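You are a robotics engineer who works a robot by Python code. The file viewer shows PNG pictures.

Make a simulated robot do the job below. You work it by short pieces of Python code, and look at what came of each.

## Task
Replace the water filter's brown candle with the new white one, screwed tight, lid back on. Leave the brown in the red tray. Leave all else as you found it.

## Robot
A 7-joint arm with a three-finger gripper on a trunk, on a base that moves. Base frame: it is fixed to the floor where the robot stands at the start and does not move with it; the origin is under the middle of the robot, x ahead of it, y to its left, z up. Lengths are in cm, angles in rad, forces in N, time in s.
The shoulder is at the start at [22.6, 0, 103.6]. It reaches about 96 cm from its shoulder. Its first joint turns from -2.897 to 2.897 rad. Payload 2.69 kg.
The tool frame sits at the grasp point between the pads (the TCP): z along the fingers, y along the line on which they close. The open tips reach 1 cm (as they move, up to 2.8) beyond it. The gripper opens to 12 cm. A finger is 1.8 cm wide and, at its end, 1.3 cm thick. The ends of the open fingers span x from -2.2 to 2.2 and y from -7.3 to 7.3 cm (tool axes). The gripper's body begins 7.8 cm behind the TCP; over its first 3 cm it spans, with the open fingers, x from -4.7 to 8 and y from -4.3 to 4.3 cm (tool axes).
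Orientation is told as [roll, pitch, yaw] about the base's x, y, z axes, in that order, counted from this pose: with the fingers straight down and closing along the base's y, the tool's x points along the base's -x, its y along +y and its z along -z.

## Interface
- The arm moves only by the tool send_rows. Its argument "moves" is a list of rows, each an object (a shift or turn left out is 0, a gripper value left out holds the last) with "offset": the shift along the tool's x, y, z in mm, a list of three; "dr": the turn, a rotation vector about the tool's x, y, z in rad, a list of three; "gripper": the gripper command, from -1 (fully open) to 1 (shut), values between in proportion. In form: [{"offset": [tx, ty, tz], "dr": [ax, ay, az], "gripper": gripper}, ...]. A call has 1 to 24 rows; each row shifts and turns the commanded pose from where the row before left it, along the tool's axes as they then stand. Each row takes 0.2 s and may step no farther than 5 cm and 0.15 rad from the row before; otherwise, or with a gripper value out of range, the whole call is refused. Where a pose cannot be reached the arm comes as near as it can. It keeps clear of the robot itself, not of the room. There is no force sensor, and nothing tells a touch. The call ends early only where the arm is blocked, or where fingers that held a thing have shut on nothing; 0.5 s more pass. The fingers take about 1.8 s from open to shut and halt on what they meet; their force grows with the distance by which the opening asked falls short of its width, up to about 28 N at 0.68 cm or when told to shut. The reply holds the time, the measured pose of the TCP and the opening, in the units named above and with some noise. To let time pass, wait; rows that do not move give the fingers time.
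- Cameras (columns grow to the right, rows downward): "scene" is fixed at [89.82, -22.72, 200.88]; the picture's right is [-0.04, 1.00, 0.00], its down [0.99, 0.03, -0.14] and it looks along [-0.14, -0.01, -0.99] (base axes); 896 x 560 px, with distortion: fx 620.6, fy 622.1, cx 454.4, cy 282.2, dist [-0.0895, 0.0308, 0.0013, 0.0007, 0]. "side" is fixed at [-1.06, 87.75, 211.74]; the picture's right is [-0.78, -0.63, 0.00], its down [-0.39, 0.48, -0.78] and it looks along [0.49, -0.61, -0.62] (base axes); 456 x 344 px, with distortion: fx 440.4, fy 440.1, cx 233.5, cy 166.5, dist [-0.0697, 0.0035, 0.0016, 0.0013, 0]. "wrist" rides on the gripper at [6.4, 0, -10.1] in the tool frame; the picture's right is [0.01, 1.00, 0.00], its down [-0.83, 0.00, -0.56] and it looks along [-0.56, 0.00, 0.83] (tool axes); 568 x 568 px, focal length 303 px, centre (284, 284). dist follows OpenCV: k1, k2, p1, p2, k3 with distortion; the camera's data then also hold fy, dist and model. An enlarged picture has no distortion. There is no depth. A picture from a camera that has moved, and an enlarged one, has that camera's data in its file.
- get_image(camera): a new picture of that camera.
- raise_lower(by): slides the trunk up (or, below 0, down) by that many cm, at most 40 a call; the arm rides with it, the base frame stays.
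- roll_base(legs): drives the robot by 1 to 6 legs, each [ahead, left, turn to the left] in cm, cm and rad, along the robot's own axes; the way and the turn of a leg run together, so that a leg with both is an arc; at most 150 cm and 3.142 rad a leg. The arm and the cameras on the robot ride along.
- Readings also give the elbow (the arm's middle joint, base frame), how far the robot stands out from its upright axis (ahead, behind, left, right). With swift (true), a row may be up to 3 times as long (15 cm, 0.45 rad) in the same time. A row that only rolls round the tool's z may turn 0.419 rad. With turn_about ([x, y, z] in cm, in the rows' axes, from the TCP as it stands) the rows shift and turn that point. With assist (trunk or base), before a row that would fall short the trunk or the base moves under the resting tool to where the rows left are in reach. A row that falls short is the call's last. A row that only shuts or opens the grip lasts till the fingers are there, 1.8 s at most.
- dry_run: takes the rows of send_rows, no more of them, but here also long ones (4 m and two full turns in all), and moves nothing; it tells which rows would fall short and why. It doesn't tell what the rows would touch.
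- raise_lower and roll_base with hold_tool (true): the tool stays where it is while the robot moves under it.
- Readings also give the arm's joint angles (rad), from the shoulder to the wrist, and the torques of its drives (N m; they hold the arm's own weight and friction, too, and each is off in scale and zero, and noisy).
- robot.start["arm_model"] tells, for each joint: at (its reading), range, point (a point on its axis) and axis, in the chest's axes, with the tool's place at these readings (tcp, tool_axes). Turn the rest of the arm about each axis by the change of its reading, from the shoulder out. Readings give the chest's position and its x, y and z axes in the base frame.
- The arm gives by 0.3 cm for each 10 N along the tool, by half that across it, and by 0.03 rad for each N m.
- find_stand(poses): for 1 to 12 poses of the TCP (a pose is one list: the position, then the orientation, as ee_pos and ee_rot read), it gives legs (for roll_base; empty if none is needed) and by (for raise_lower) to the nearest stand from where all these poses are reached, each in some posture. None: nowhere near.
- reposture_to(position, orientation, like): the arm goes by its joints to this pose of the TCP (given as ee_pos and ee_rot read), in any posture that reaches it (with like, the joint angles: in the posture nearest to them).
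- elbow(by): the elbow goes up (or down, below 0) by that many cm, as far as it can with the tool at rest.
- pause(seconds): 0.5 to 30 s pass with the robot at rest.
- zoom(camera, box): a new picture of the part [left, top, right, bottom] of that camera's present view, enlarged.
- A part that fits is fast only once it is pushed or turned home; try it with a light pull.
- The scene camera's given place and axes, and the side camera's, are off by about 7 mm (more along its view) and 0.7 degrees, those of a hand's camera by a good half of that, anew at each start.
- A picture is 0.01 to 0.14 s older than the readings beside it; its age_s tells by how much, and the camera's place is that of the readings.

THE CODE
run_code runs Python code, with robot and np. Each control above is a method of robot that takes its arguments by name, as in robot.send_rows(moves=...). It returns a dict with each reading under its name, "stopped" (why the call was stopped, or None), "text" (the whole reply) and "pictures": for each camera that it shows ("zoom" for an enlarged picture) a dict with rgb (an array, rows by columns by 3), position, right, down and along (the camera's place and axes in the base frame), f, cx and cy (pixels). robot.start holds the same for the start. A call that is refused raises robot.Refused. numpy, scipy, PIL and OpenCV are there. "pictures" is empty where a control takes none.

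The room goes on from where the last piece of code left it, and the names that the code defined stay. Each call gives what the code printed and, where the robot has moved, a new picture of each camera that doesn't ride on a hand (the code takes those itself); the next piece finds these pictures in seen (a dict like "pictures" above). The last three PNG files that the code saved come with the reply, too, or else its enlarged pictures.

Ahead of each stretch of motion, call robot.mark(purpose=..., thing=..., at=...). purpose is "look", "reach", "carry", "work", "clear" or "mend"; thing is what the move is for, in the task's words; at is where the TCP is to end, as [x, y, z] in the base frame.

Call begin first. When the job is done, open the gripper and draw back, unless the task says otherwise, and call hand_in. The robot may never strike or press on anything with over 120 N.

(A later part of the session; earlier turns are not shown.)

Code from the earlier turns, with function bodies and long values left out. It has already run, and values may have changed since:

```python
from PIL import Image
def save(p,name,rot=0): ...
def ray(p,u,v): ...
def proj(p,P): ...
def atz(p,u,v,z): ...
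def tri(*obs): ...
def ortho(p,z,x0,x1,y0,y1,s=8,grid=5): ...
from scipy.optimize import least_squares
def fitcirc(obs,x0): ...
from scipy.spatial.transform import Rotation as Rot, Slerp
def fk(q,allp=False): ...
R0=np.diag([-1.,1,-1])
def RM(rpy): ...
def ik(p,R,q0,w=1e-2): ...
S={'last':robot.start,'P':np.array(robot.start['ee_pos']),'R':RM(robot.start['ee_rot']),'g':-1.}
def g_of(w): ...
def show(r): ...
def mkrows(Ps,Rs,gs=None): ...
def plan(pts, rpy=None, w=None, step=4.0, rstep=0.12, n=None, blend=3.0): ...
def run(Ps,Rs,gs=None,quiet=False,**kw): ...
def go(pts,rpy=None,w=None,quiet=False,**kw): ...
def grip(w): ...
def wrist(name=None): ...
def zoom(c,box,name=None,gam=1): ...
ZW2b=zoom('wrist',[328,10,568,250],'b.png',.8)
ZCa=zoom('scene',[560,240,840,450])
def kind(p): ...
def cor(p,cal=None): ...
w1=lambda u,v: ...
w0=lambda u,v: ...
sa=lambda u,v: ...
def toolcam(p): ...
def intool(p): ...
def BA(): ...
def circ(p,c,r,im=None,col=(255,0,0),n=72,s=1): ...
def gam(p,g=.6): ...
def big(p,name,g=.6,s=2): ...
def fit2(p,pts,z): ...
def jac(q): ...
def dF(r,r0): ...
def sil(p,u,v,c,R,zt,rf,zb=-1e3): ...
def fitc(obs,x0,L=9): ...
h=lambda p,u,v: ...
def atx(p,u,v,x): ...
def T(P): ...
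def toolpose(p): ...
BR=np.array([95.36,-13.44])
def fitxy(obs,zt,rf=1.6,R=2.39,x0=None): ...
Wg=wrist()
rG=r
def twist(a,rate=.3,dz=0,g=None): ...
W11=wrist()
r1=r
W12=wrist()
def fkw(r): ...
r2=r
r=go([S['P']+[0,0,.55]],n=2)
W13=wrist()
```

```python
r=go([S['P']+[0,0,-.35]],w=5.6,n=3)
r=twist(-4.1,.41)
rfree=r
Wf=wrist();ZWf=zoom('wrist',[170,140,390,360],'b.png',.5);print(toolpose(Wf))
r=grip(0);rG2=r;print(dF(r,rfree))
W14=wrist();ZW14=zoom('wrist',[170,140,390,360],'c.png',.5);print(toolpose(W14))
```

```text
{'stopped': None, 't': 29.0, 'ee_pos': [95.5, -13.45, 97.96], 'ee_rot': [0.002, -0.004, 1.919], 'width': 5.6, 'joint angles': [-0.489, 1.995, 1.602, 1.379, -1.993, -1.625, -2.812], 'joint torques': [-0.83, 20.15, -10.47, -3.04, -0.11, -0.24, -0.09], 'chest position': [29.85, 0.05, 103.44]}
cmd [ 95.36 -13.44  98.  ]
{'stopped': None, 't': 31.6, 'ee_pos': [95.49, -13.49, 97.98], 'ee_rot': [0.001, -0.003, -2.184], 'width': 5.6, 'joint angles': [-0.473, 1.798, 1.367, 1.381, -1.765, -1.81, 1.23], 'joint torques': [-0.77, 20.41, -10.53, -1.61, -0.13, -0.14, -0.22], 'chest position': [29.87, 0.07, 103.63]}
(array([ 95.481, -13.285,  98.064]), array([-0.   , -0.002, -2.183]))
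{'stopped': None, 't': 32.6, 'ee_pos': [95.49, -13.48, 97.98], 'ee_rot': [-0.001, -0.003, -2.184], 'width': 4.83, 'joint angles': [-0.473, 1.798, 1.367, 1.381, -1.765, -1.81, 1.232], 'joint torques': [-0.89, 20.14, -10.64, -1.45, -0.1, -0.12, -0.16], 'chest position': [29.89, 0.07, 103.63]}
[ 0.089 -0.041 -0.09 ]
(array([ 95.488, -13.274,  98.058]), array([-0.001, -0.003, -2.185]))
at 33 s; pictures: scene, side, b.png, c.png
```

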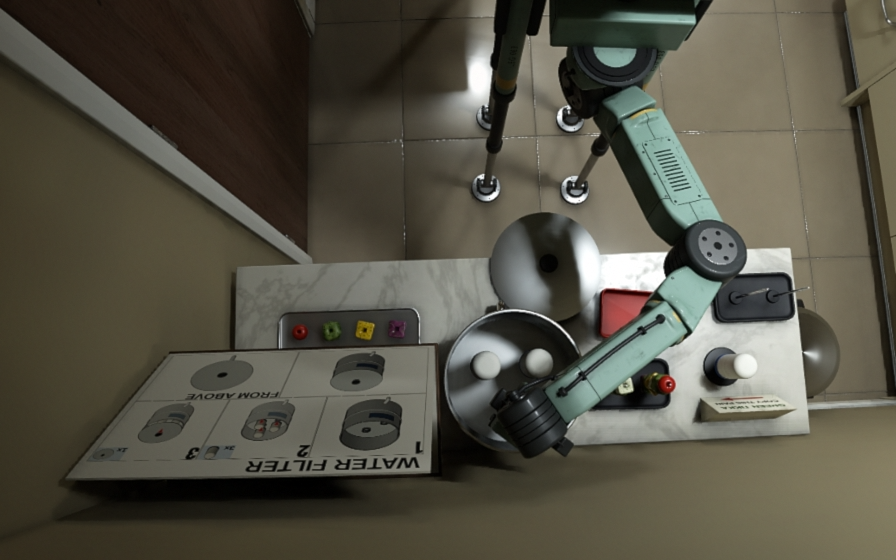

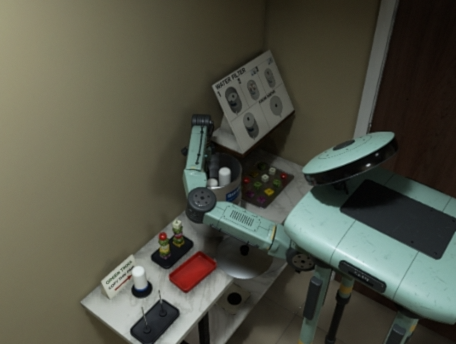

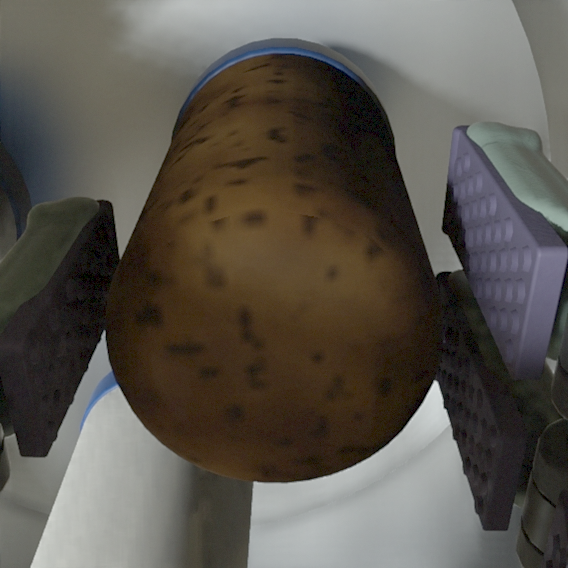

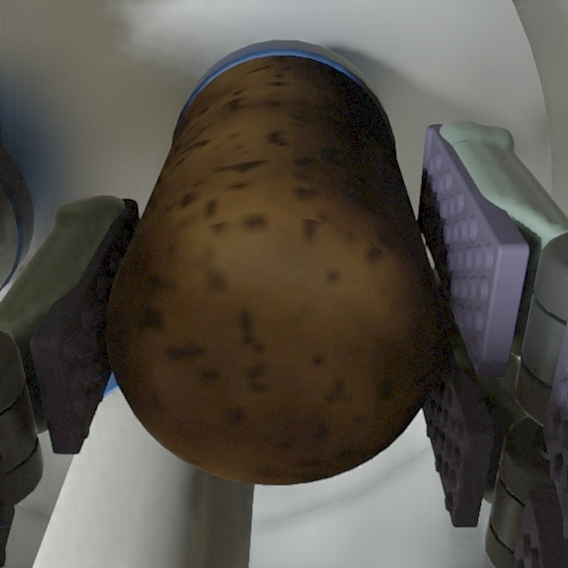

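```python
SOCKCMD=S['P'].copy();SOCKR=S['R'].copy()
r=twist(.28,.145,dz=.5)
r=twist(2.0,.3);print(dF(r,rG2),fkw(r)-fkw(rG2))
W15=wrist();ZW15=zoom('wrist',[170,140,390,360],'c.png',.5);print(toolpose(W15))
```

```text
{'stopped': None, 't': 33.4, 'ee_pos': [95.5, -13.49, 97.99], 'ee_rot': [-0.002, -0.004, -1.902], 'width': 4.83, 'joint angles': [-0.478, 1.812, 1.382, 1.382, -1.782, -1.794, 0.949], 'joint torques': [-1.41, 24.35, -13.78, -2.46, 0.53, 0.04, -0.24], 'chest position': [29.89, 0.04, 103.61]}
cmd [ 95.36 -13.44  98.5 ]
{'stopped': None, 't': 35.4, 'ee_pos': [95.57, -13.38, 98.0], 'ee_rot': [-0.002, -0.004, 0.102], 'width': 4.83, 'joint angles': [-0.494, 1.944, 1.536, 1.386, -1.932, -1.667, -1.018], 'joint torques': [-0.69, 24.39, -14.11, -4.54, 0.0, -0.39, -0.21], 'chest position': [29.98, 0.03, 103.64]}
[ 0.159  1.32  11.285] [0.003 0.002 0.087]
(array([ 95.443, -13.443,  98.103]), array([-0.002, -0.   ,  0.103]))
at 35 s; pictures: scene, side, c.png
```

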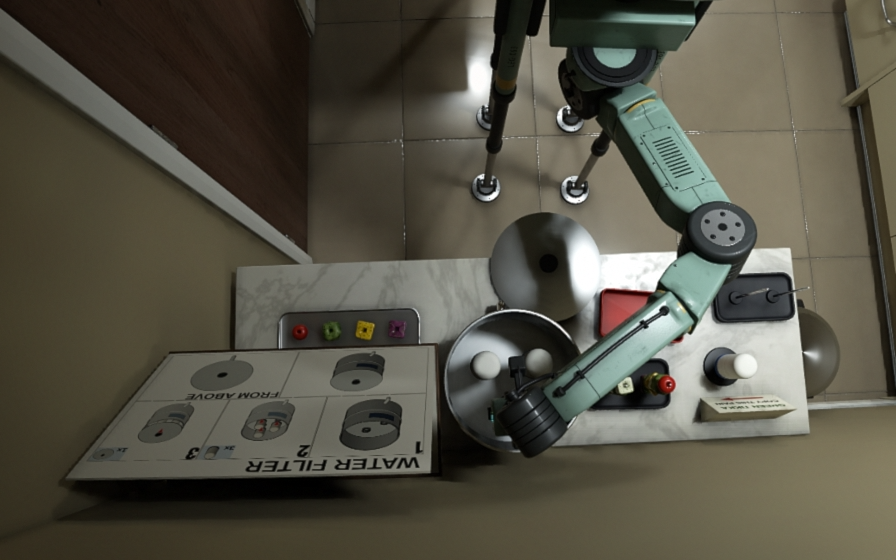

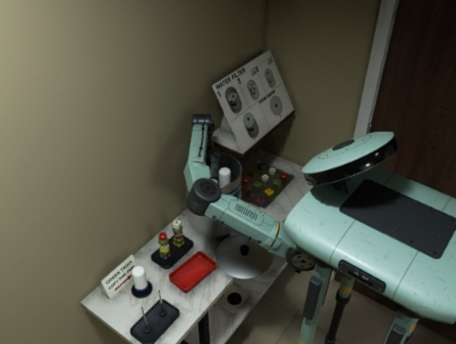

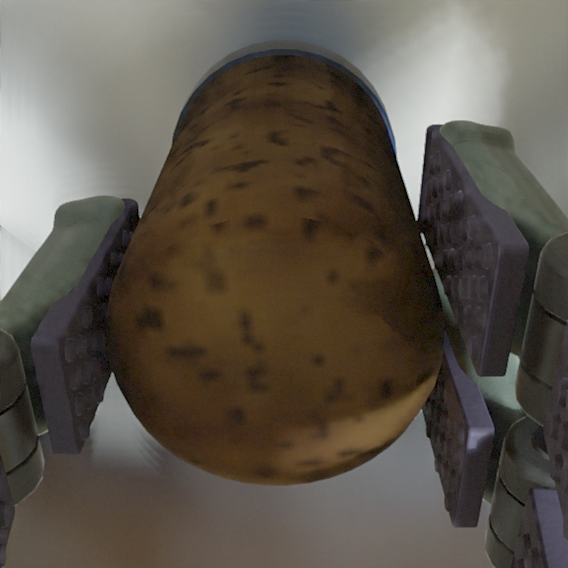

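```python
r=twist(1.87,.3);print(dF(r,rG2),fkw(r)-fkw(rG2))
W16=wrist();ZW16=zoom('wrist',[170,140,390,360],'c.png',.5);print(toolpose(W16))
```

```text
{'stopped': None, 't': 37.1, 'ee_pos': [95.52, -13.3, 98.18], 'ee_rot': [0.0, -0.003, 1.97], 'width': 4.83, 'joint angles': [-0.49, 1.986, 1.588, 1.381, -1.981, -1.634, -2.868], 'joint torques': [-1.24, 23.48, -13.32, -4.85, 0.33, -0.07, -0.16], 'chest position': [29.91, 0.09, 103.68]}
[2.103 1.15  9.268] [ 0.018 -0.002  0.103]
(array([ 95.531, -13.323,  98.11 ]), array([-0.002, -0.002,  1.969]))
at 37 s; pictures: scene, side, c.png
```

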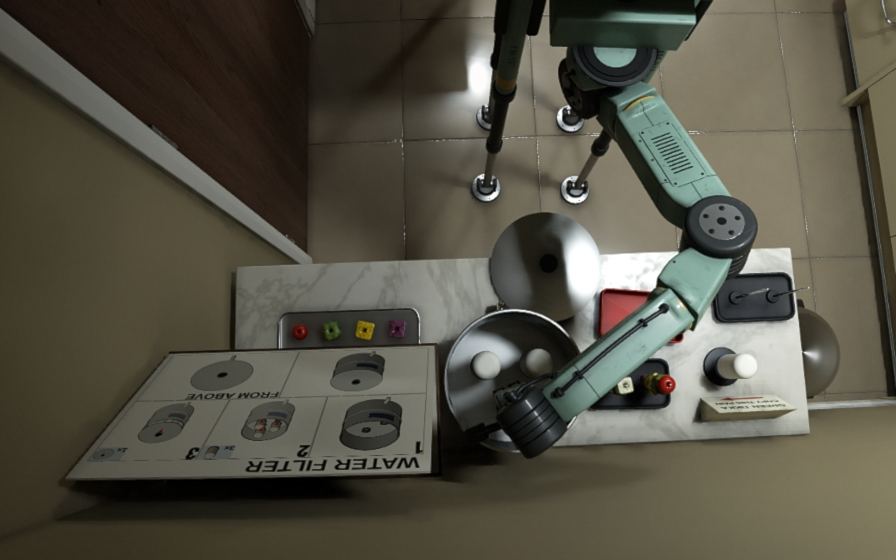

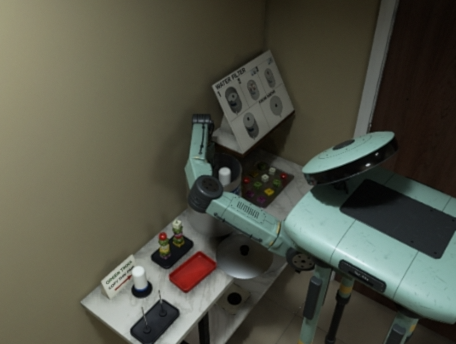

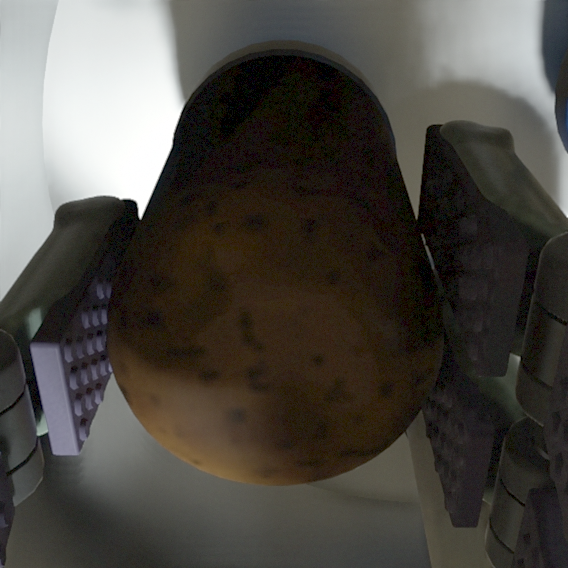

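```python
r=go([S['P']+[0,0,-.4]],w=5.6,n=3)
r=twist(-4.15,.415);rfree=r
r=grip(0);rG3=r;print(dF(r,rfree));W17=wrist();print(toolpose(W17))
r=twist(.28,.145,dz=.5)
r=twist(2.0,.3);print(dF(r,rG3),fkw(r)-fkw(rG3))
W18=wrist();ZW18=zoom('wrist',[170,140,390,360],'c.png',.5);print(toolpose(W18))
```

```text
{'stopped': None, 't': 38.2, 'ee_pos': [95.58, -13.27, 98.08], 'ee_rot': [-0.002, -0.003, 1.97], 'width': 5.56, 'joint angles': [-0.492, 1.984, 1.588, 1.382, -1.979, -1.632, -2.868], 'joint torques': [-0.27, 19.26, -10.27, -3.16, -0.06, -0.06, -0.13], 'chest position': [29.88, 0.1, 103.69]}
cmd [ 95.36 -13.44  98.1 ]
{'stopped': None, 't': 40.9, 'ee_pos': [95.33, -13.4, 98.15], 'ee_rot': [-0.001, -0.003, -2.188], 'width': 5.56, 'joint angles': [-0.471, 1.803, 1.367, 1.379, -1.77, -1.81, 1.236], 'joint torques': [-0.84, 20.21, -10.49, -1.81, 0.03, -0.15, -0.2], 'chest position': [29.78, 0.02, 103.53]}
{'stopped': None, 't': 41.9, 'ee_pos': [95.42, -13.43, 98.02], 'ee_rot': [-0.001, -0.002, -2.182], 'width': 4.82, 'joint angles': [-0.471, 1.801, 1.367, 1.379, -1.768, -1.81, 1.229], 'joint torques': [-0.57, 20.36, -10.57, -0.7, -0.01, -0.09, -0.12], 'chest position': [29.79, 0.03, 103.53]}
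[-0.359 -0.56  -0.154]
(array([ 95.378, -13.37 ,  98.085]), array([-0.003, -0.004, -2.182]))
{'stopped': None, 't': 42.7, 'ee_pos': [95.44, -13.45, 98.03], 'ee_rot': [-0.002, -0.002, -1.9], 'width': 4.82, 'joint angles': [-0.476, 1.812, 1.379, 1.382, -1.78, -1.798, 0.946], 'joint torques': [-1.01, 25.45, -15.17, -2.83, 0.81, 0.08, -0.27], 'chest position': [29.88, 0.04, 103.5]}
cmd [ 95.36 -13.44  98.6 ]
{'stopped': None, 't': 44.6, 'ee_pos': [95.66, -13.37, 98.16], 'ee_rot': [-0.002, -0.003, 0.103], 'width': 4.82, 'joint angles': [-0.492, 1.93, 1.517, 1.384, -1.913, -1.682, -1.023], 'joint torques': [-1.11, 25.58, -14.1, -3.98, -0.82, -1.19, -0.26], 'chest position': [29.91, 0.03, 103.55]}
[-4.53   2.524 13.206] [0.076 0.083 0.053]
(array([ 95.457, -13.452,  98.183]), array([-0.001, -0.002,  0.104]))
at 45 s; pictures: scene, side, c.png
```

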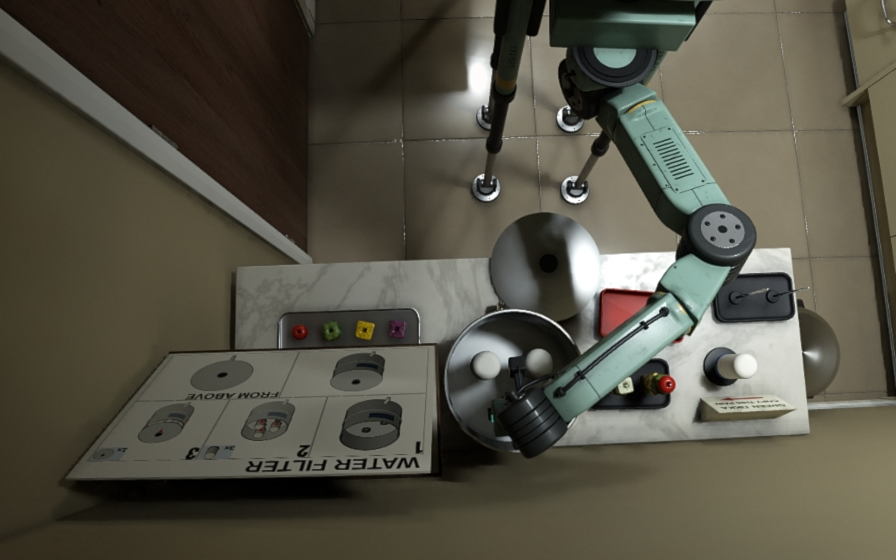

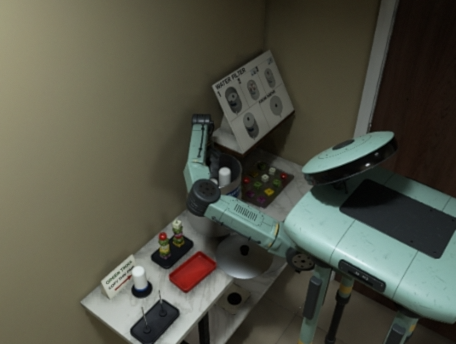

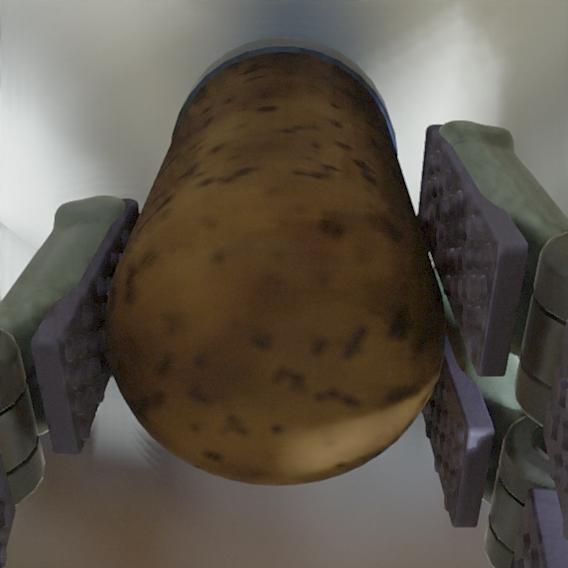

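```python
r=twist(1.87,.3);print(dF(r,rG3),fkw(r)-fkw(rG3))
W19=wrist();print(toolpose(W19))
Image.fromarray(np.vstack([np.hstack([gam(Wg,.5),gam(W14,.5),gam(W17,.5)]),np.hstack([gam(W13,.5),gam(W16,.5),gam(W19,.5)])])).save('a.png')
```

```text
{'stopped': None, 't': 46.5, 'ee_pos': [95.56, -13.36, 98.21], 'ee_rot': [0.0, -0.005, 1.973], 'width': 4.82, 'joint angles': [-0.492, 1.979, 1.576, 1.381, -1.972, -1.644, -2.871], 'joint torques': [-0.25, 26.29, -15.38, -6.12, 0.16, 0.25, -0.23], 'chest position': [29.97, 0.11, 103.67]}
[ 2.571 -0.051 15.644] [0.015 0.196 0.084]
(array([ 95.488, -13.367,  98.162]), array([-0.001, -0.003,  1.972]))
at 46 s; pictures: scene, side, a.png
```

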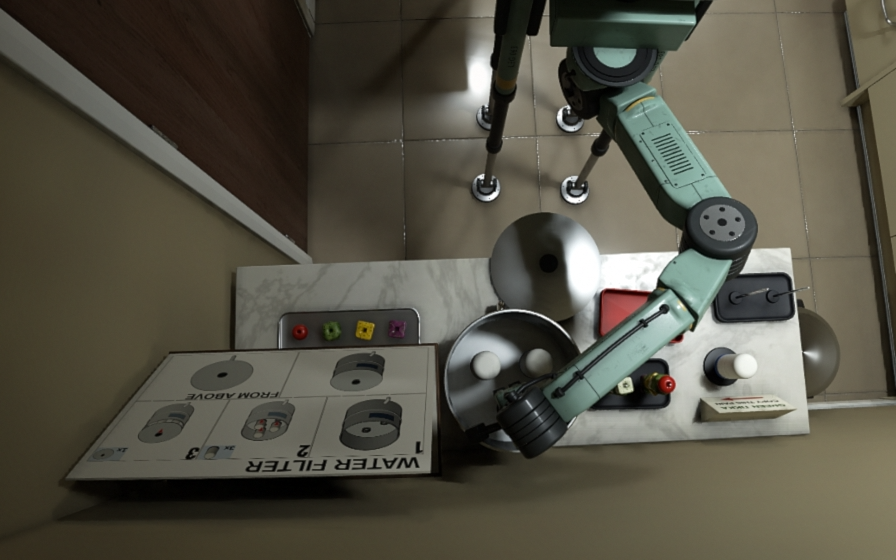

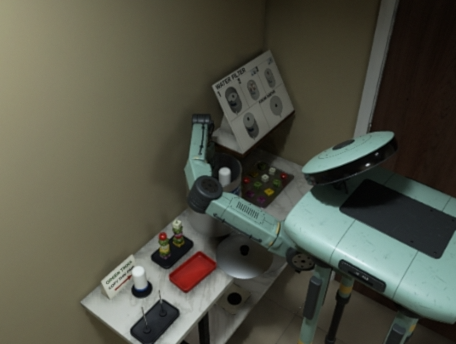

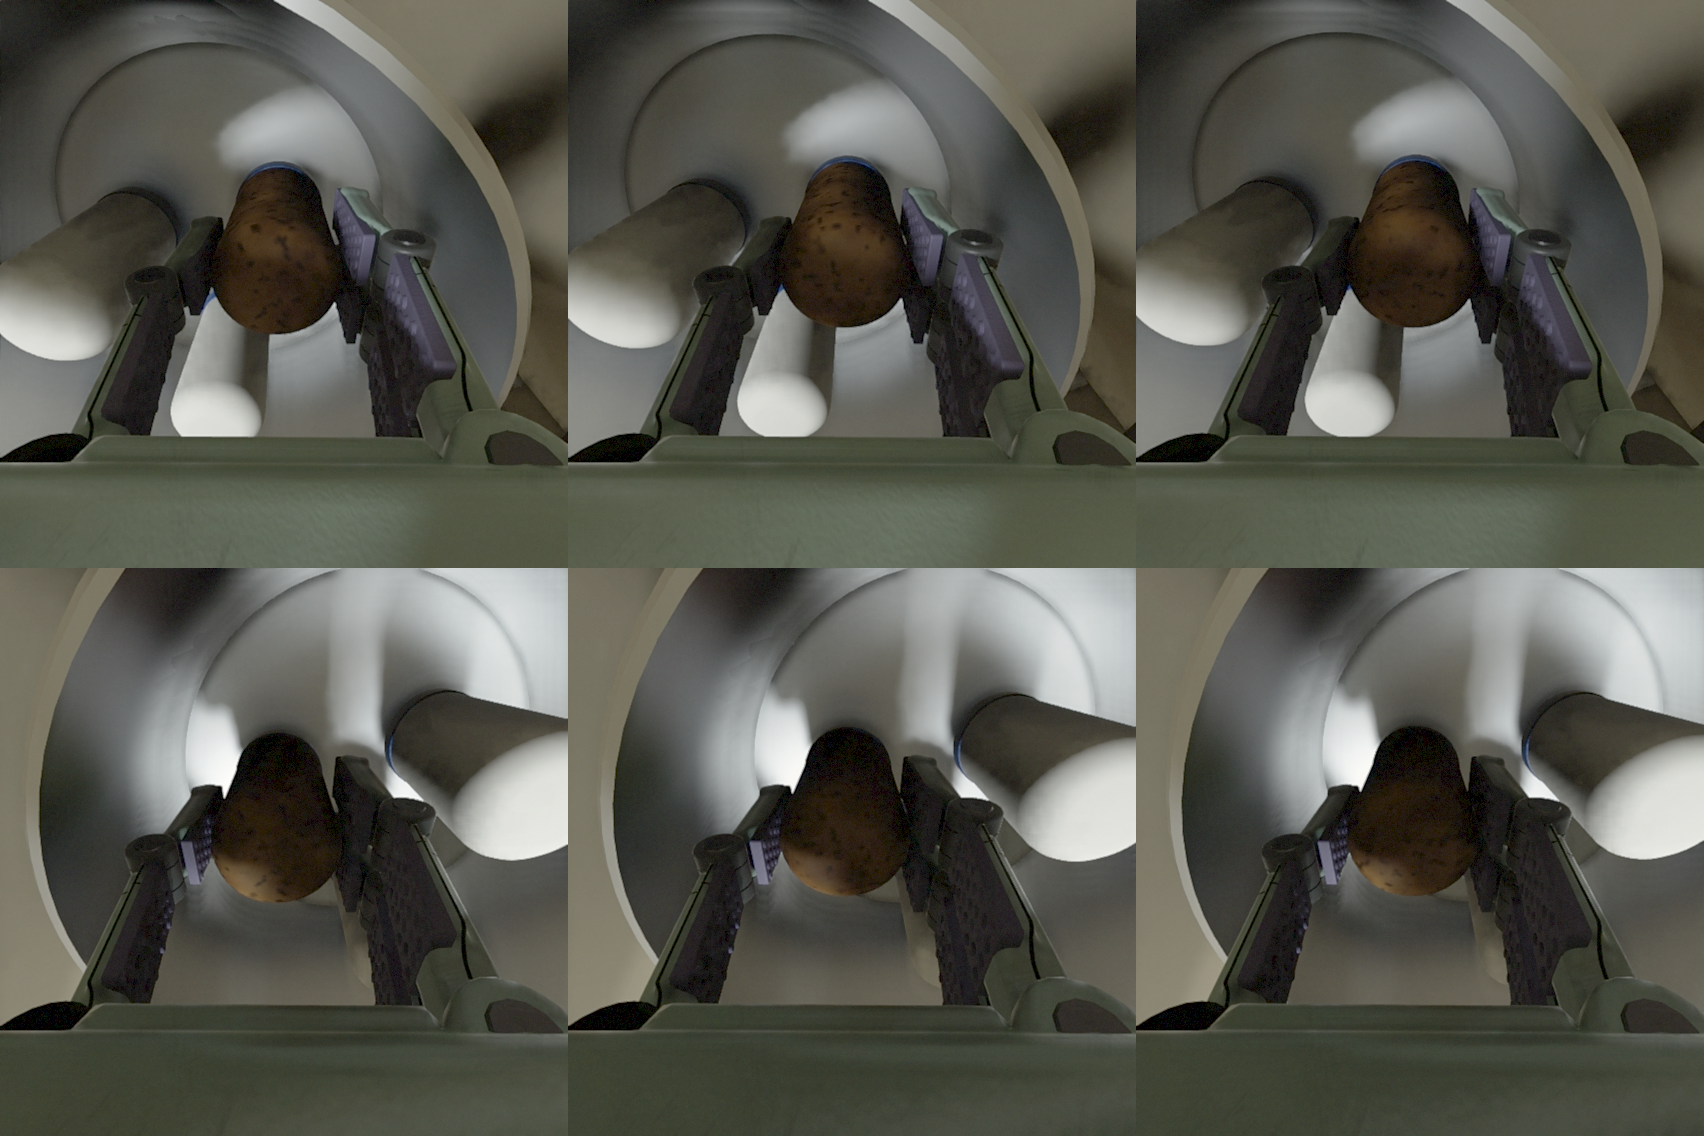

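```python
r=go([S['P']+[0,0,-.42]],w=5.6,n=3)
r=twist(-4.15,.415);rfree=r
r=grip(0);rG4=r;print(dF(r,rfree));W20=wrist();print(toolpose(W20))
r=twist(.28,.145,dz=.45)
r=twist(2.0,.3);print(dF(r,rG4),fkw(r)-fkw(rG4))
W21=wrist();ZW21=zoom('wrist',[170,140,390,360],'c.png',.5);print(toolpose(W21))
```

```text
{'stopped': None, 't': 47.4, 'ee_pos': [95.48, -13.52, 98.17], 'ee_rot': [0.0, 0.004, 1.971], 'width': 5.63, 'joint angles': [-0.494, 1.972, 1.574, 1.381, -1.97, -1.639, -2.871], 'joint torques': [-0.69, 19.2, -10.4, -2.74, 0.02, 0.01, -0.22], 'chest position': [29.93, 0.03, 103.7]}
cmd [ 95.36 -13.44  98.18]
{'stopped': None, 't': 50.1, 'ee_pos': [95.43, -13.43, 98.22], 'ee_rot': [0.0, -0.004, -2.186], 'width': 5.63, 'joint angles': [-0.471, 1.791, 1.356, 1.381, -1.754, -1.817, 1.234], 'joint torques': [-0.42, 21.04, -10.72, -1.04, 0.14, 0.01, -0.19], 'chest position': [29.92, 0.03, 103.69]}
{'stopped': None, 't': 51.3, 'ee_pos': [95.49, -13.47, 98.18], 'ee_rot': [0.0, -0.004, -2.184], 'width': 4.83, 'joint angles': [-0.471, 1.791, 1.354, 1.379, -1.754, -1.819, 1.232], 'joint torques': [-0.38, 20.58, -10.07, -0.93, -0.07, -0.08, -0.2], 'chest position': [29.93, 0.03, 103.68]}
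[-0.872 -0.079 -1.471]
(array([ 95.425, -13.332,  98.27 ]), array([ 0.   , -0.003, -2.184]))
{'stopped': None, 't': 52.3, 'ee_pos': [95.49, -13.47, 98.19], 'ee_rot': [0.0, -0.004, -1.901], 'width': 4.81, 'joint angles': [-0.476, 1.806, 1.37, 1.381, -1.773, -1.805, 0.951], 'joint torques': [-0.99, 25.28, -14.09, -3.09, 0.43, -0.1, -0.29], 'chest position': [29.97, -0.1, 103.52]}
cmd [ 95.36 -13.44  98.63]
{'stopped': None, 't': 54.1, 'ee_pos': [95.48, -13.47, 98.33], 'ee_rot': [0.001, -0.002, 0.096], 'width': 4.81, 'joint angles': [-0.49, 1.915, 1.496, 1.382, -1.894, -1.702, -1.023], 'joint torques': [-0.19, 23.67, -13.44, -3.69, 0.1, 0.18, -0.1], 'chest position': [29.97, -0.09, 103.5]}
[ 1.728 -0.22   9.263] [-0.029  0.006  0.151]
(array([ 95.487, -13.446,  98.414]), array([-0.   , -0.001,  0.096]))
at 54 s; pictures: scene, side, c.png
```

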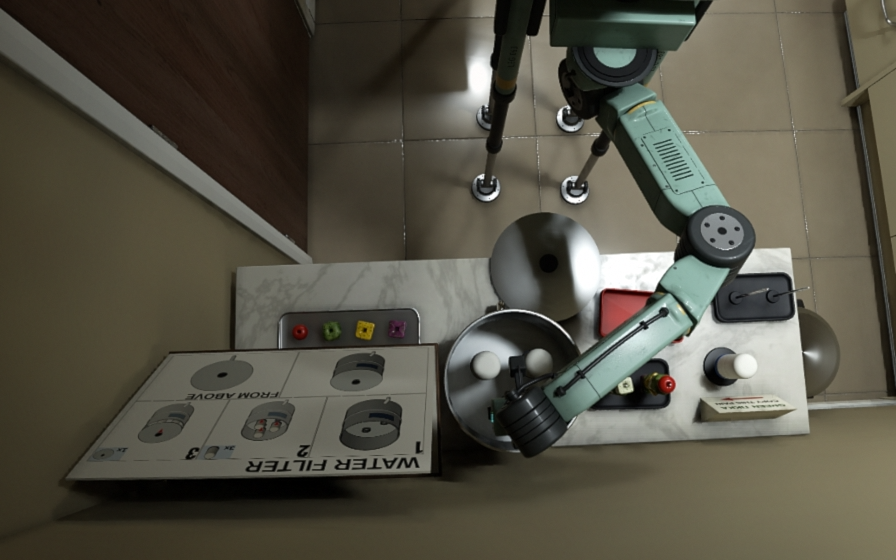

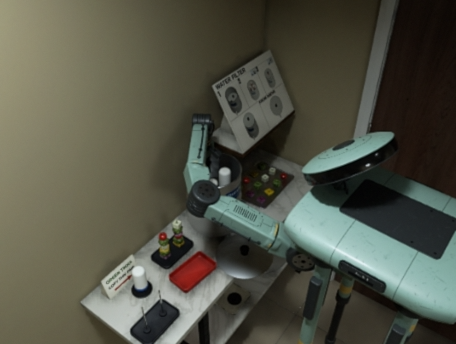

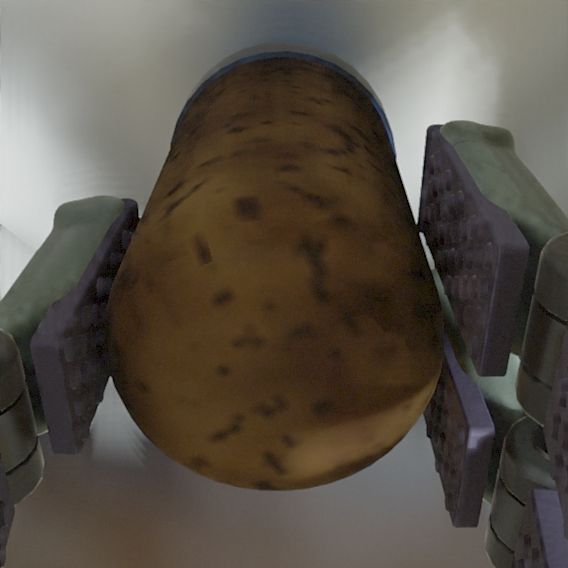

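```python
r=twist(1.87,.3);print(dF(r,rG4),fkw(r)-fkw(rG4))
W22=wrist();print(toolpose(W22))
Image.fromarray(np.hstack([gam(W19,.5),gam(W22,.5)])).save('a.png')
```

```text
{'stopped': None, 't': 56.0, 'ee_pos': [95.47, -13.43, 98.41], 'ee_rot': [-0.001, -0.003, 1.969], 'width': 4.81, 'joint angles': [-0.487, 2.014, 1.618, 1.375, -2.014, -1.616, -2.854], 'joint torques': [-0.01, 23.3, -13.11, -5.45, 0.0, 0.27, -0.18], 'chest position': [29.97, -0.09, 103.54]}
[ 2.247 -0.407  9.751] [-0.022 -0.001  0.164]
(array([ 95.493, -13.5  ,  98.348]), array([ 0.002, -0.003,  1.97 ]))
at 56 s; pictures: scene, side, a.png
```

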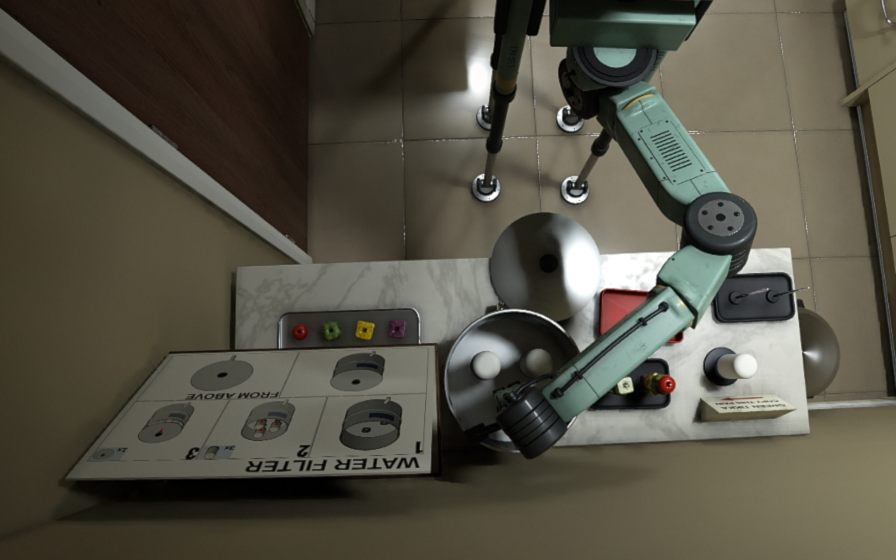

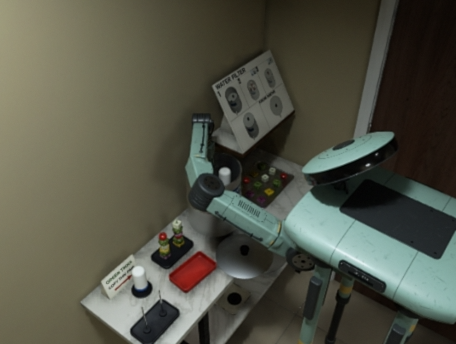

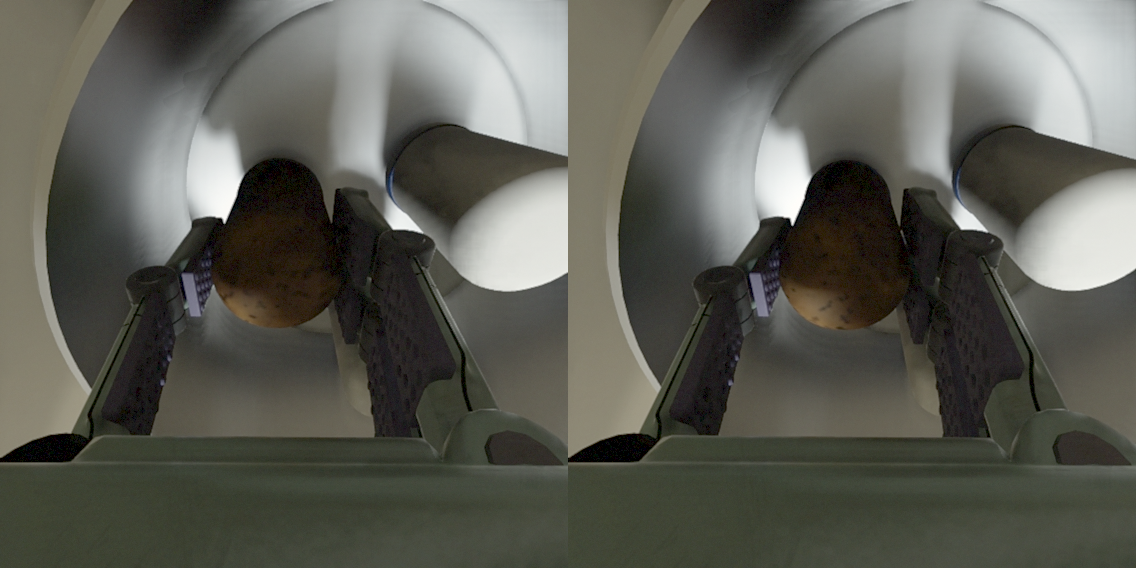

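```python
r=go([S['P']+[0,0,-.28]],w=5.6,n=3)
r=twist(-4.15,.415);rfree=r
r=grip(0);rG5=r;print(dF(r,rfree));W23=wrist();print(toolpose(W23))
r=twist(.28,.145,dz=.5)
r=twist(2.3,.33);print(dF(r,rG5),fkw(r)-fkw(rG5))
W24=wrist();ZW24=zoom('wrist',[170,140,390,360],'c.png',.5);print(toolpose(W24))
```

```text
{'stopped': None, 't': 57.1, 'ee_pos': [95.53, -13.35, 98.44], 'ee_rot': [-0.002, 0.001, 1.97], 'width': 5.56, 'joint angles': [-0.49, 2.012, 1.616, 1.377, -2.011, -1.613, -2.854], 'joint torques': [-0.45, 19.53, -10.39, -3.61, -0.04, -0.1, -0.09], 'chest position': [29.93, -0.09, 103.55]}
cmd [ 95.36 -13.44  98.35]
{'stopped': None, 't': 59.8, 'ee_pos': [95.48, -13.57, 98.26], 'ee_rot': [0.007, 0.0, -2.188], 'width': 5.56, 'joint angles': [-0.475, 1.805, 1.365, 1.384, -1.768, -1.806, 1.232], 'joint torques': [-0.19, 20.57, -10.7, -0.72, 0.09, 0.03, -0.22], 'chest position': [29.94, -0.1, 103.52]}
{'stopped': None, 't': 61.2, 'ee_pos': [95.44, -13.51, 98.22], 'ee_rot': [0.005, 0.001, -2.185], 'width': 4.86, 'joint angles': [-0.476, 1.803, 1.365, 1.388, -1.766, -1.806, 1.229], 'joint torques': [-1.04, 21.74, -11.46, -2.04, 0.09, 0.05, -0.22], 'chest position': [29.94, -0.09, 103.52]}
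[0.491 0.458 2.701]
(array([ 95.38 , -13.327,  98.139]), array([ 0.006,  0.002, -2.187]))
{'stopped': None, 't': 62.0, 'ee_pos': [95.45, -13.53, 98.23], 'ee_rot': [0.005, -0.002, -1.902], 'width': 4.86, 'joint angles': [-0.48, 1.82, 1.382, 1.389, -1.784, -1.791, 0.949], 'joint torques': [-0.82, 26.71, -15.2, -3.02, 0.47, 0.0, -0.15], 'chest position': [30.0, -0.11, 103.52]}
cmd [ 95.36 -13.44  98.85]
{'stopped': None, 't': 64.5, 'ee_pos': [95.32, -13.47, 98.69], 'ee_rot': [-0.003, 0.0, 0.399], 'width': 4.86, 'joint angles': [-0.496, 1.976, 1.557, 1.381, -1.967, -1.653, -1.3], 'joint torques': [-0.82, 20.02, -10.89, -3.06, 0.05, -0.09, -0.2], 'chest position': [29.94, -0.09, 103.55]}
[-0.05   0.452 -1.487] [-0.002  0.109  0.517]
(array([ 95.429, -13.396,  98.695]), array([-0.005, -0.001,  0.4  ]))
at 65 s; pictures: scene, side, c.png
```

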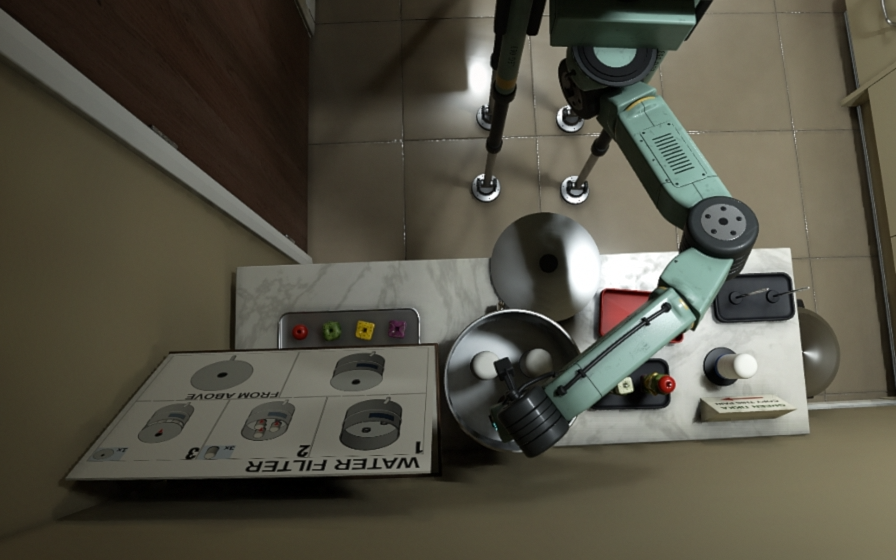

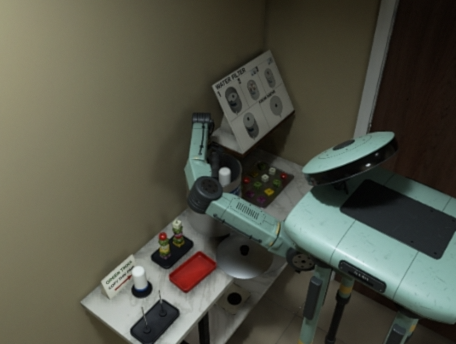

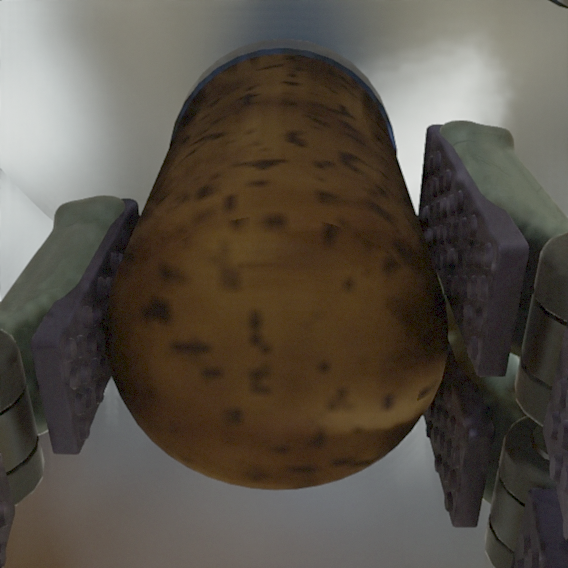

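```python
FREECMD=S['P'].copy();print(FREECMD, Rot.from_matrix(S['R']@R0).as_euler('xyz'))
# tray rim: fit height from straight edges seen by scene and wrist
E={'near':[(ZCa,200,131),(ZCa,370,141),(ZW2b,125,35.5),(ZW2b,365,54)],'far':[(ZCa,190,260),(ZCa,370,270),(ZW2b,80,249.5),(ZW2b,300,263)],
   'lo':[(ZCa,174,150),(ZCa,169,240),(ZW2b,77,62),(ZW2b,53,220)],'hi':[(ZCa,395,165),(ZCa,393,250),(ZW2b,389,90),(ZW2b,335,245)]}
def res(q):
    c=q[:2];a=q[2];e1=np.array([np.cos(a),np.sin(a)]);e2=np.array([-np.sin(a),np.cos(a)]);o=[]
    for k,(e,s,hh) in {'near':(e1,-1,q[3]),'far':(e1,1,q[3]),'lo':(e2,-1,q[4]),'hi':(e2,1,q[4])}.items():
        o+=[(atz(cor(p),u,v,q[5])[:2]-c)@e-s*hh for p,u,v in E[k]]
    return o
t=least_squares(res,[77,14,0,5,8.5,76.5]);TR=t.x;print(TR,np.abs(t.fun).max())
ch=np.array([29.92,0.02,103.64])
def layR(phi,e):
    d=np.array([np.sin(phi),np.cos(phi),0]);z=d*np.cos(e)-np.array([0,0,1])*np.sin(e);x=d*np.sin(e)+np.array([0,0,1])*np.cos(e)
    return np.stack([x,np.cross(z,x),z],1)
q0=np.array([-1.3,1.9,1.7,2.2,-1.7,-1.5,1.0])
for ph in [15,20,25,30]:
  for e in [18,22,26,30,35]:
    R=layR(np.radians(ph),np.radians(e));d=np.array([np.sin(np.radians(ph)),np.cos(np.radians(ph)),0])
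    piv=np.array([TR[0],TR[1],74.3])+4.2*d
    P=piv+2.5*R[:,0]-7.9*R[:,2]
    q,err=ik(P-ch,R,q0);print(ph,e,P,q,round(err,2),fk(q,True)[2][3]+ch)
```

```text
[ 95.36 -13.44  98.85] [-0.002 -0.     0.4  ]
[77.026 14.218 -0.043  4.984  8.587 76.585] 0.13196288477255536
15 18 [76.368 11.764 79.119] [-0.492  1.912  2.368  2.278 -1.223 -2.007  0.055] 0.0 [ 71.729  14.252 113.326]
15 22 [76.46  12.105 79.577] [-0.594  1.906  2.279  2.308 -1.183 -2.007  0.124] 0.0 [ 70.225  17.228 113.316]
15 26 [76.559 12.475 80.01 ] [-0.696  1.888  2.188  2.333 -1.147 -2.007  0.2  ] 0.0 [ 68.496  20.145 112.944]
15 30 [76.666 12.874 80.415] [-0.794  1.864  2.1    2.353 -1.118 -2.002  0.281] 0.0 [ 66.611  22.817 112.36 ]
15 35 [76.809 13.41  80.879] [-0.871  1.901  2.041  2.37  -1.142 -1.916  0.345] 0.0 [ 64.602  24.424 113.807]
20 18 [76.157 11.831 79.119] [-0.501  1.918  2.388  2.339 -1.139 -2.007  0.062] 0.0 [ 71.538  14.566 113.481]
20 22 [76.278 12.162 79.577] [-0.611  1.909  2.293  2.367 -1.095 -2.007  0.145] 0.0 [ 69.885  17.774 113.387]
20 26 [76.409 12.523 80.01 ] [-0.722  1.887  2.196  2.391 -1.056 -2.007  0.236] 0.0 [ 67.971  20.906 112.862]
20 30 [76.55  12.911 80.415] [-0.82   1.867  2.11   2.408 -1.033 -1.991  0.323] 0.0 [ 65.982  23.509 112.428]
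20 35 [76.74  13.432 80.879] [-0.899  1.904  2.046  2.422 -1.062 -1.9    0.392] 0.0 [ 63.868  25.113 113.887]
25 18 [75.952 11.916 79.119] [-0.511  1.924  2.413  2.397 -1.048 -2.007  0.072] 0.0 [ 71.324  14.922 113.634]
25 22 [76.101 12.235 79.577] [-0.632  1.911  2.311  2.424 -0.999 -2.007  0.171] 0.0 [ 69.473  18.432 113.425]
25 26 [76.263 12.583 80.01 ] [-0.754  1.882  2.207  2.446 -0.955 -2.007  0.28 ] 0.0 [ 67.312  21.836 112.687]
25 30 [76.438 12.957 80.415] [-0.85   1.871  2.123  2.462 -0.943 -1.976  0.37 ] 0.0 [ 65.238  24.271 112.53 ]
25 35 [76.672 13.46  80.879] [-0.932  1.907  2.054  2.472 -0.979 -1.879  0.444] 0.0 [ 63.005  25.869 113.987]
30 18 [75.756 12.018 79.119] [-0.522  1.93   2.445  2.452 -0.95  -2.007  0.085] 0.0 [ 71.076  15.339 113.779]
30 22 [75.932 12.323 79.577] [-0.658  1.912  2.333  2.479 -0.893 -2.007  0.204] 0.0 [ 68.955  19.249 113.406]
30 26 [76.124 12.656 80.01 ] [-0.794  1.874  2.219  2.499 -0.843 -2.007  0.335] 0.0 [ 66.45   23.006 112.353]
30 30 [76.33  13.013 80.415] [-0.884  1.877  2.14   2.513 -0.847 -1.955  0.421] 0.0 [ 64.355  25.111 112.67 ]
30 35 [76.607 13.493 80.879] [-0.97   1.912  2.063  2.519 -0.891 -1.852  0.499] 0.0 [ 61.988  26.696 114.106]
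at 65 s; pictures: none, as the robot has not moved
```

```python
robot.mark(purpose='carry',thing='brown candle',at=[76.2,12.0,79.4])
n=20
Ps,_,_=plan([[95.36,-13.44,114.5],[77,10.5,113],[76.5,11.5,108]],n=n,blend=3)
f=np.clip((np.arange(n)-2.)/(n-3),0,1)
Rs=[Rot.from_rotvec([0,0,-2.32*x]).as_matrix()@S['R'] for x in f]
print(Ps)
d=robot.dry_run(moves=mkrows(Ps,Rs))['text'];print(d)
if 'every row' in d:
    r=run(Ps,Rs)
    ZC10=zoom('scene',[462,345,562,440],'a.png',.6)
    ZS11=zoom('side',[160,150,250,250]);big(ZS11,'b.png',.6)
    W25=wrist();Image.fromarray(gam(W25)).save('c.png')
```

```text
[[ 95.36  -13.44   99.917]
 [ 95.36  -13.44  102.051]
 [ 95.36  -13.44  104.719]
 [ 95.36  -13.44  107.387]
 [ 95.36  -13.44  110.054]
 [ 95.26  -13.309 112.707]
 [ 94.086 -11.779 114.303]
 [ 92.466  -9.666 114.264]
 [ 90.844  -7.552 114.131]
 [ 89.223  -5.438 113.999]
 [ 87.602  -3.324 113.866]
 [ 85.98   -1.209 113.734]
 [ 84.359   0.905 113.601]
 [ 82.737   3.019 113.469]
 [ 81.116   5.133 113.336]
 [ 79.494   7.248 113.204]
 [ 77.889   9.35  112.928]
 [ 76.839  10.842 111.113]
 [ 76.604  11.292 109.041]
 [ 76.5    11.5   108.   ]]
every row is in reach
{'stopped': None, 't': 69.0, 'ee_pos': [76.37, 11.62, 108.17], 'ee_rot': [-0.001, 0.002, -1.922], 'width': 4.86, 'joint angles': [-1.347, 1.913, 1.028, 1.904, -2.101, -1.93, 1.175], 'joint torques': [-0.34, 14.21, -9.8, -4.12, 0.04, -0.17, -0.19], 'chest position': [29.94, -0.1, 103.52]}
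cmd [ 76.5  11.5 108. ]
at 69 s; pictures: scene, side, a.png, b.png, c.png
```

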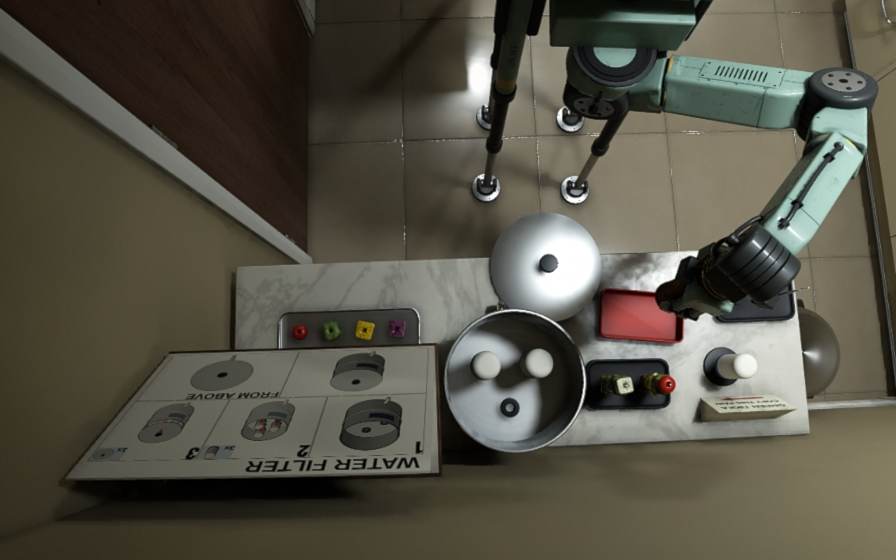

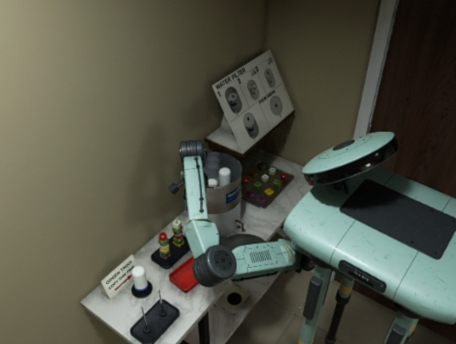

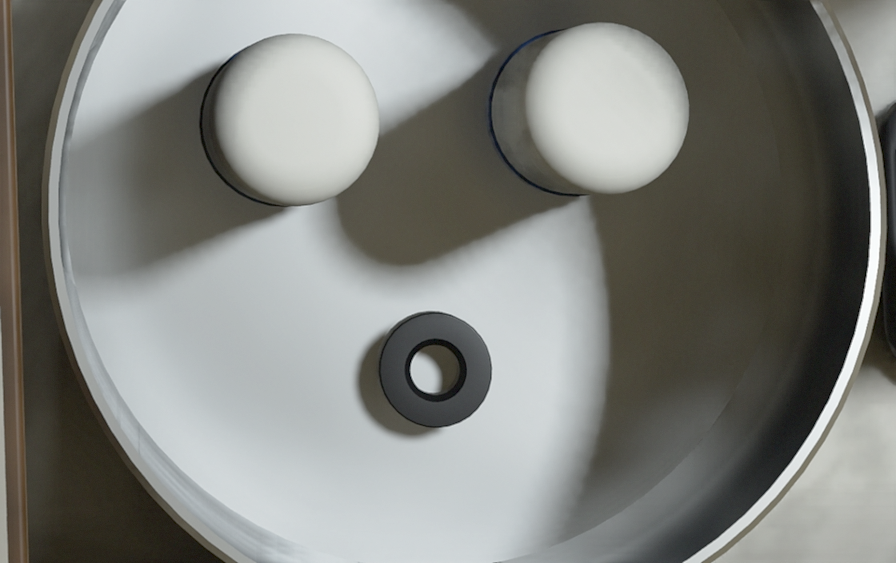

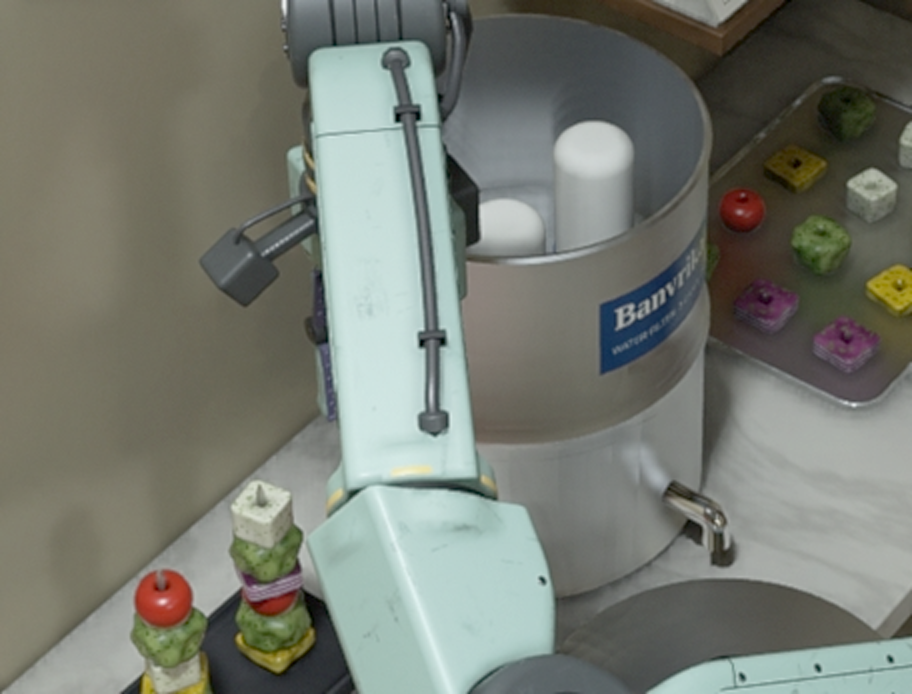

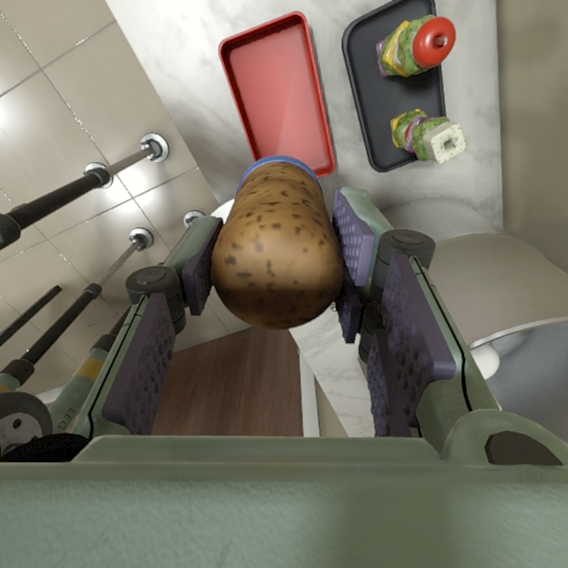

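```python
print('socket',fit2(ZC10,[(379,370),(492,370),(436,313),(436,427)],89.6),fit2(ZC10,[(405,370),(467,370),(436,338.5),(436,401.5)],89.6))
PH=np.radians(20);EL=np.radians(20)
RL=layR(PH,EL);dd=np.array([np.sin(PH),np.cos(PH),0])
PL=np.array([TR[0],TR[1],74.3])+4.3*dd+2.5*RL[:,0]-8.1*RL[:,2];print(PL)
rpyL=Rot.from_matrix(RL@R0).as_euler('xyz')
Ps,Rs,_=plan([PL+[0,0,4.5]],rpy=rpyL,step=3,rstep=.13)
Ps2=np.vstack([Ps,PL+[0,0,2],PL]);Rs2=Rs+[RL,RL]
print(len(Ps),robot.dry_run(moves=mkrows(Ps2,Rs2))['text'])
q=np.array(r['joint angles'])
for P,R in zip(Ps2,Rs2):
    q,e=ik(P-ch,R,q);pts=fk(q,True)[2]+ch;print(q,round(e,2),pts[3],pts[5])
```

```text
socket (array([ 95.309, -13.472,   1.69 ]), np.float64(0.007980951836105588)) (array([ 95.312, -13.457,   0.931]), np.float64(0.0010305177510447905))
[76.186 11.91  79.42 ]
11 every row is in reach
[-1.353  1.916  1.045  1.951 -2.063 -1.913  1.156] 0.0 [ 50.095  31.849 117.481] [ 76.118  10.349 130.483]
[-1.358  1.928  1.078  2.038 -1.982 -1.884  1.121] 0.0 [ 49.947  31.762 117.785] [ 75.255   8.098 128.18 ]
[-1.355  1.948  1.132  2.142 -1.877 -1.853  1.061] 0.0 [ 50.096  31.482 118.294] [ 74.196   5.34  124.948]
[-1.335  1.974  1.203  2.239 -1.767 -1.829  0.983] 0.0 [ 50.738  30.959 118.935] [ 73.176   2.687 121.335]
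[-1.293  2.004  1.298  2.325 -1.652 -1.819  0.886] 0.0 [ 52.032  30.123 119.617] [ 72.21    0.185 117.358]
[-1.222  2.031  1.421  2.395 -1.532 -1.83   0.769] 0.0 [ 54.134  28.916 120.106] [ 71.315  -2.123 113.042]
[-1.119  2.043  1.574  2.444 -1.41  -1.87   0.638] 0.0 [ 57.081  27.331 120.003] [ 70.505  -4.197 108.416]
[-0.993  2.026  1.748  2.468 -1.292 -1.942  0.504] 0.0 [ 60.644  25.432 118.9  ] [ 69.793  -6.002 103.515]
[-0.847  2.007  1.945  2.462 -1.203 -2.007  0.364] 0.0 [ 64.346  22.698 117.685] [69.19  -7.507 98.379]
[-0.692  2.025  2.139  2.434 -1.186 -2.007  0.228] 0.0 [ 67.365  18.885 117.747] [68.794 -8.477 94.129]
[-0.609  2.024  2.236  2.414 -1.188 -2.007  0.162] 0.0 [ 68.837  16.78  117.461] [68.625 -8.88  91.966]
[-0.576  1.965  2.296  2.383 -1.151 -2.007  0.125] 0.0 [ 69.987  16.379 115.325] [68.625 -8.88  89.466]
[-0.553  1.917  2.34   2.355 -1.121 -2.007  0.101] 0.0 [ 70.77   16.085 113.556] [68.625 -8.88  87.466]
at 69 s; pictures: scene, side
```

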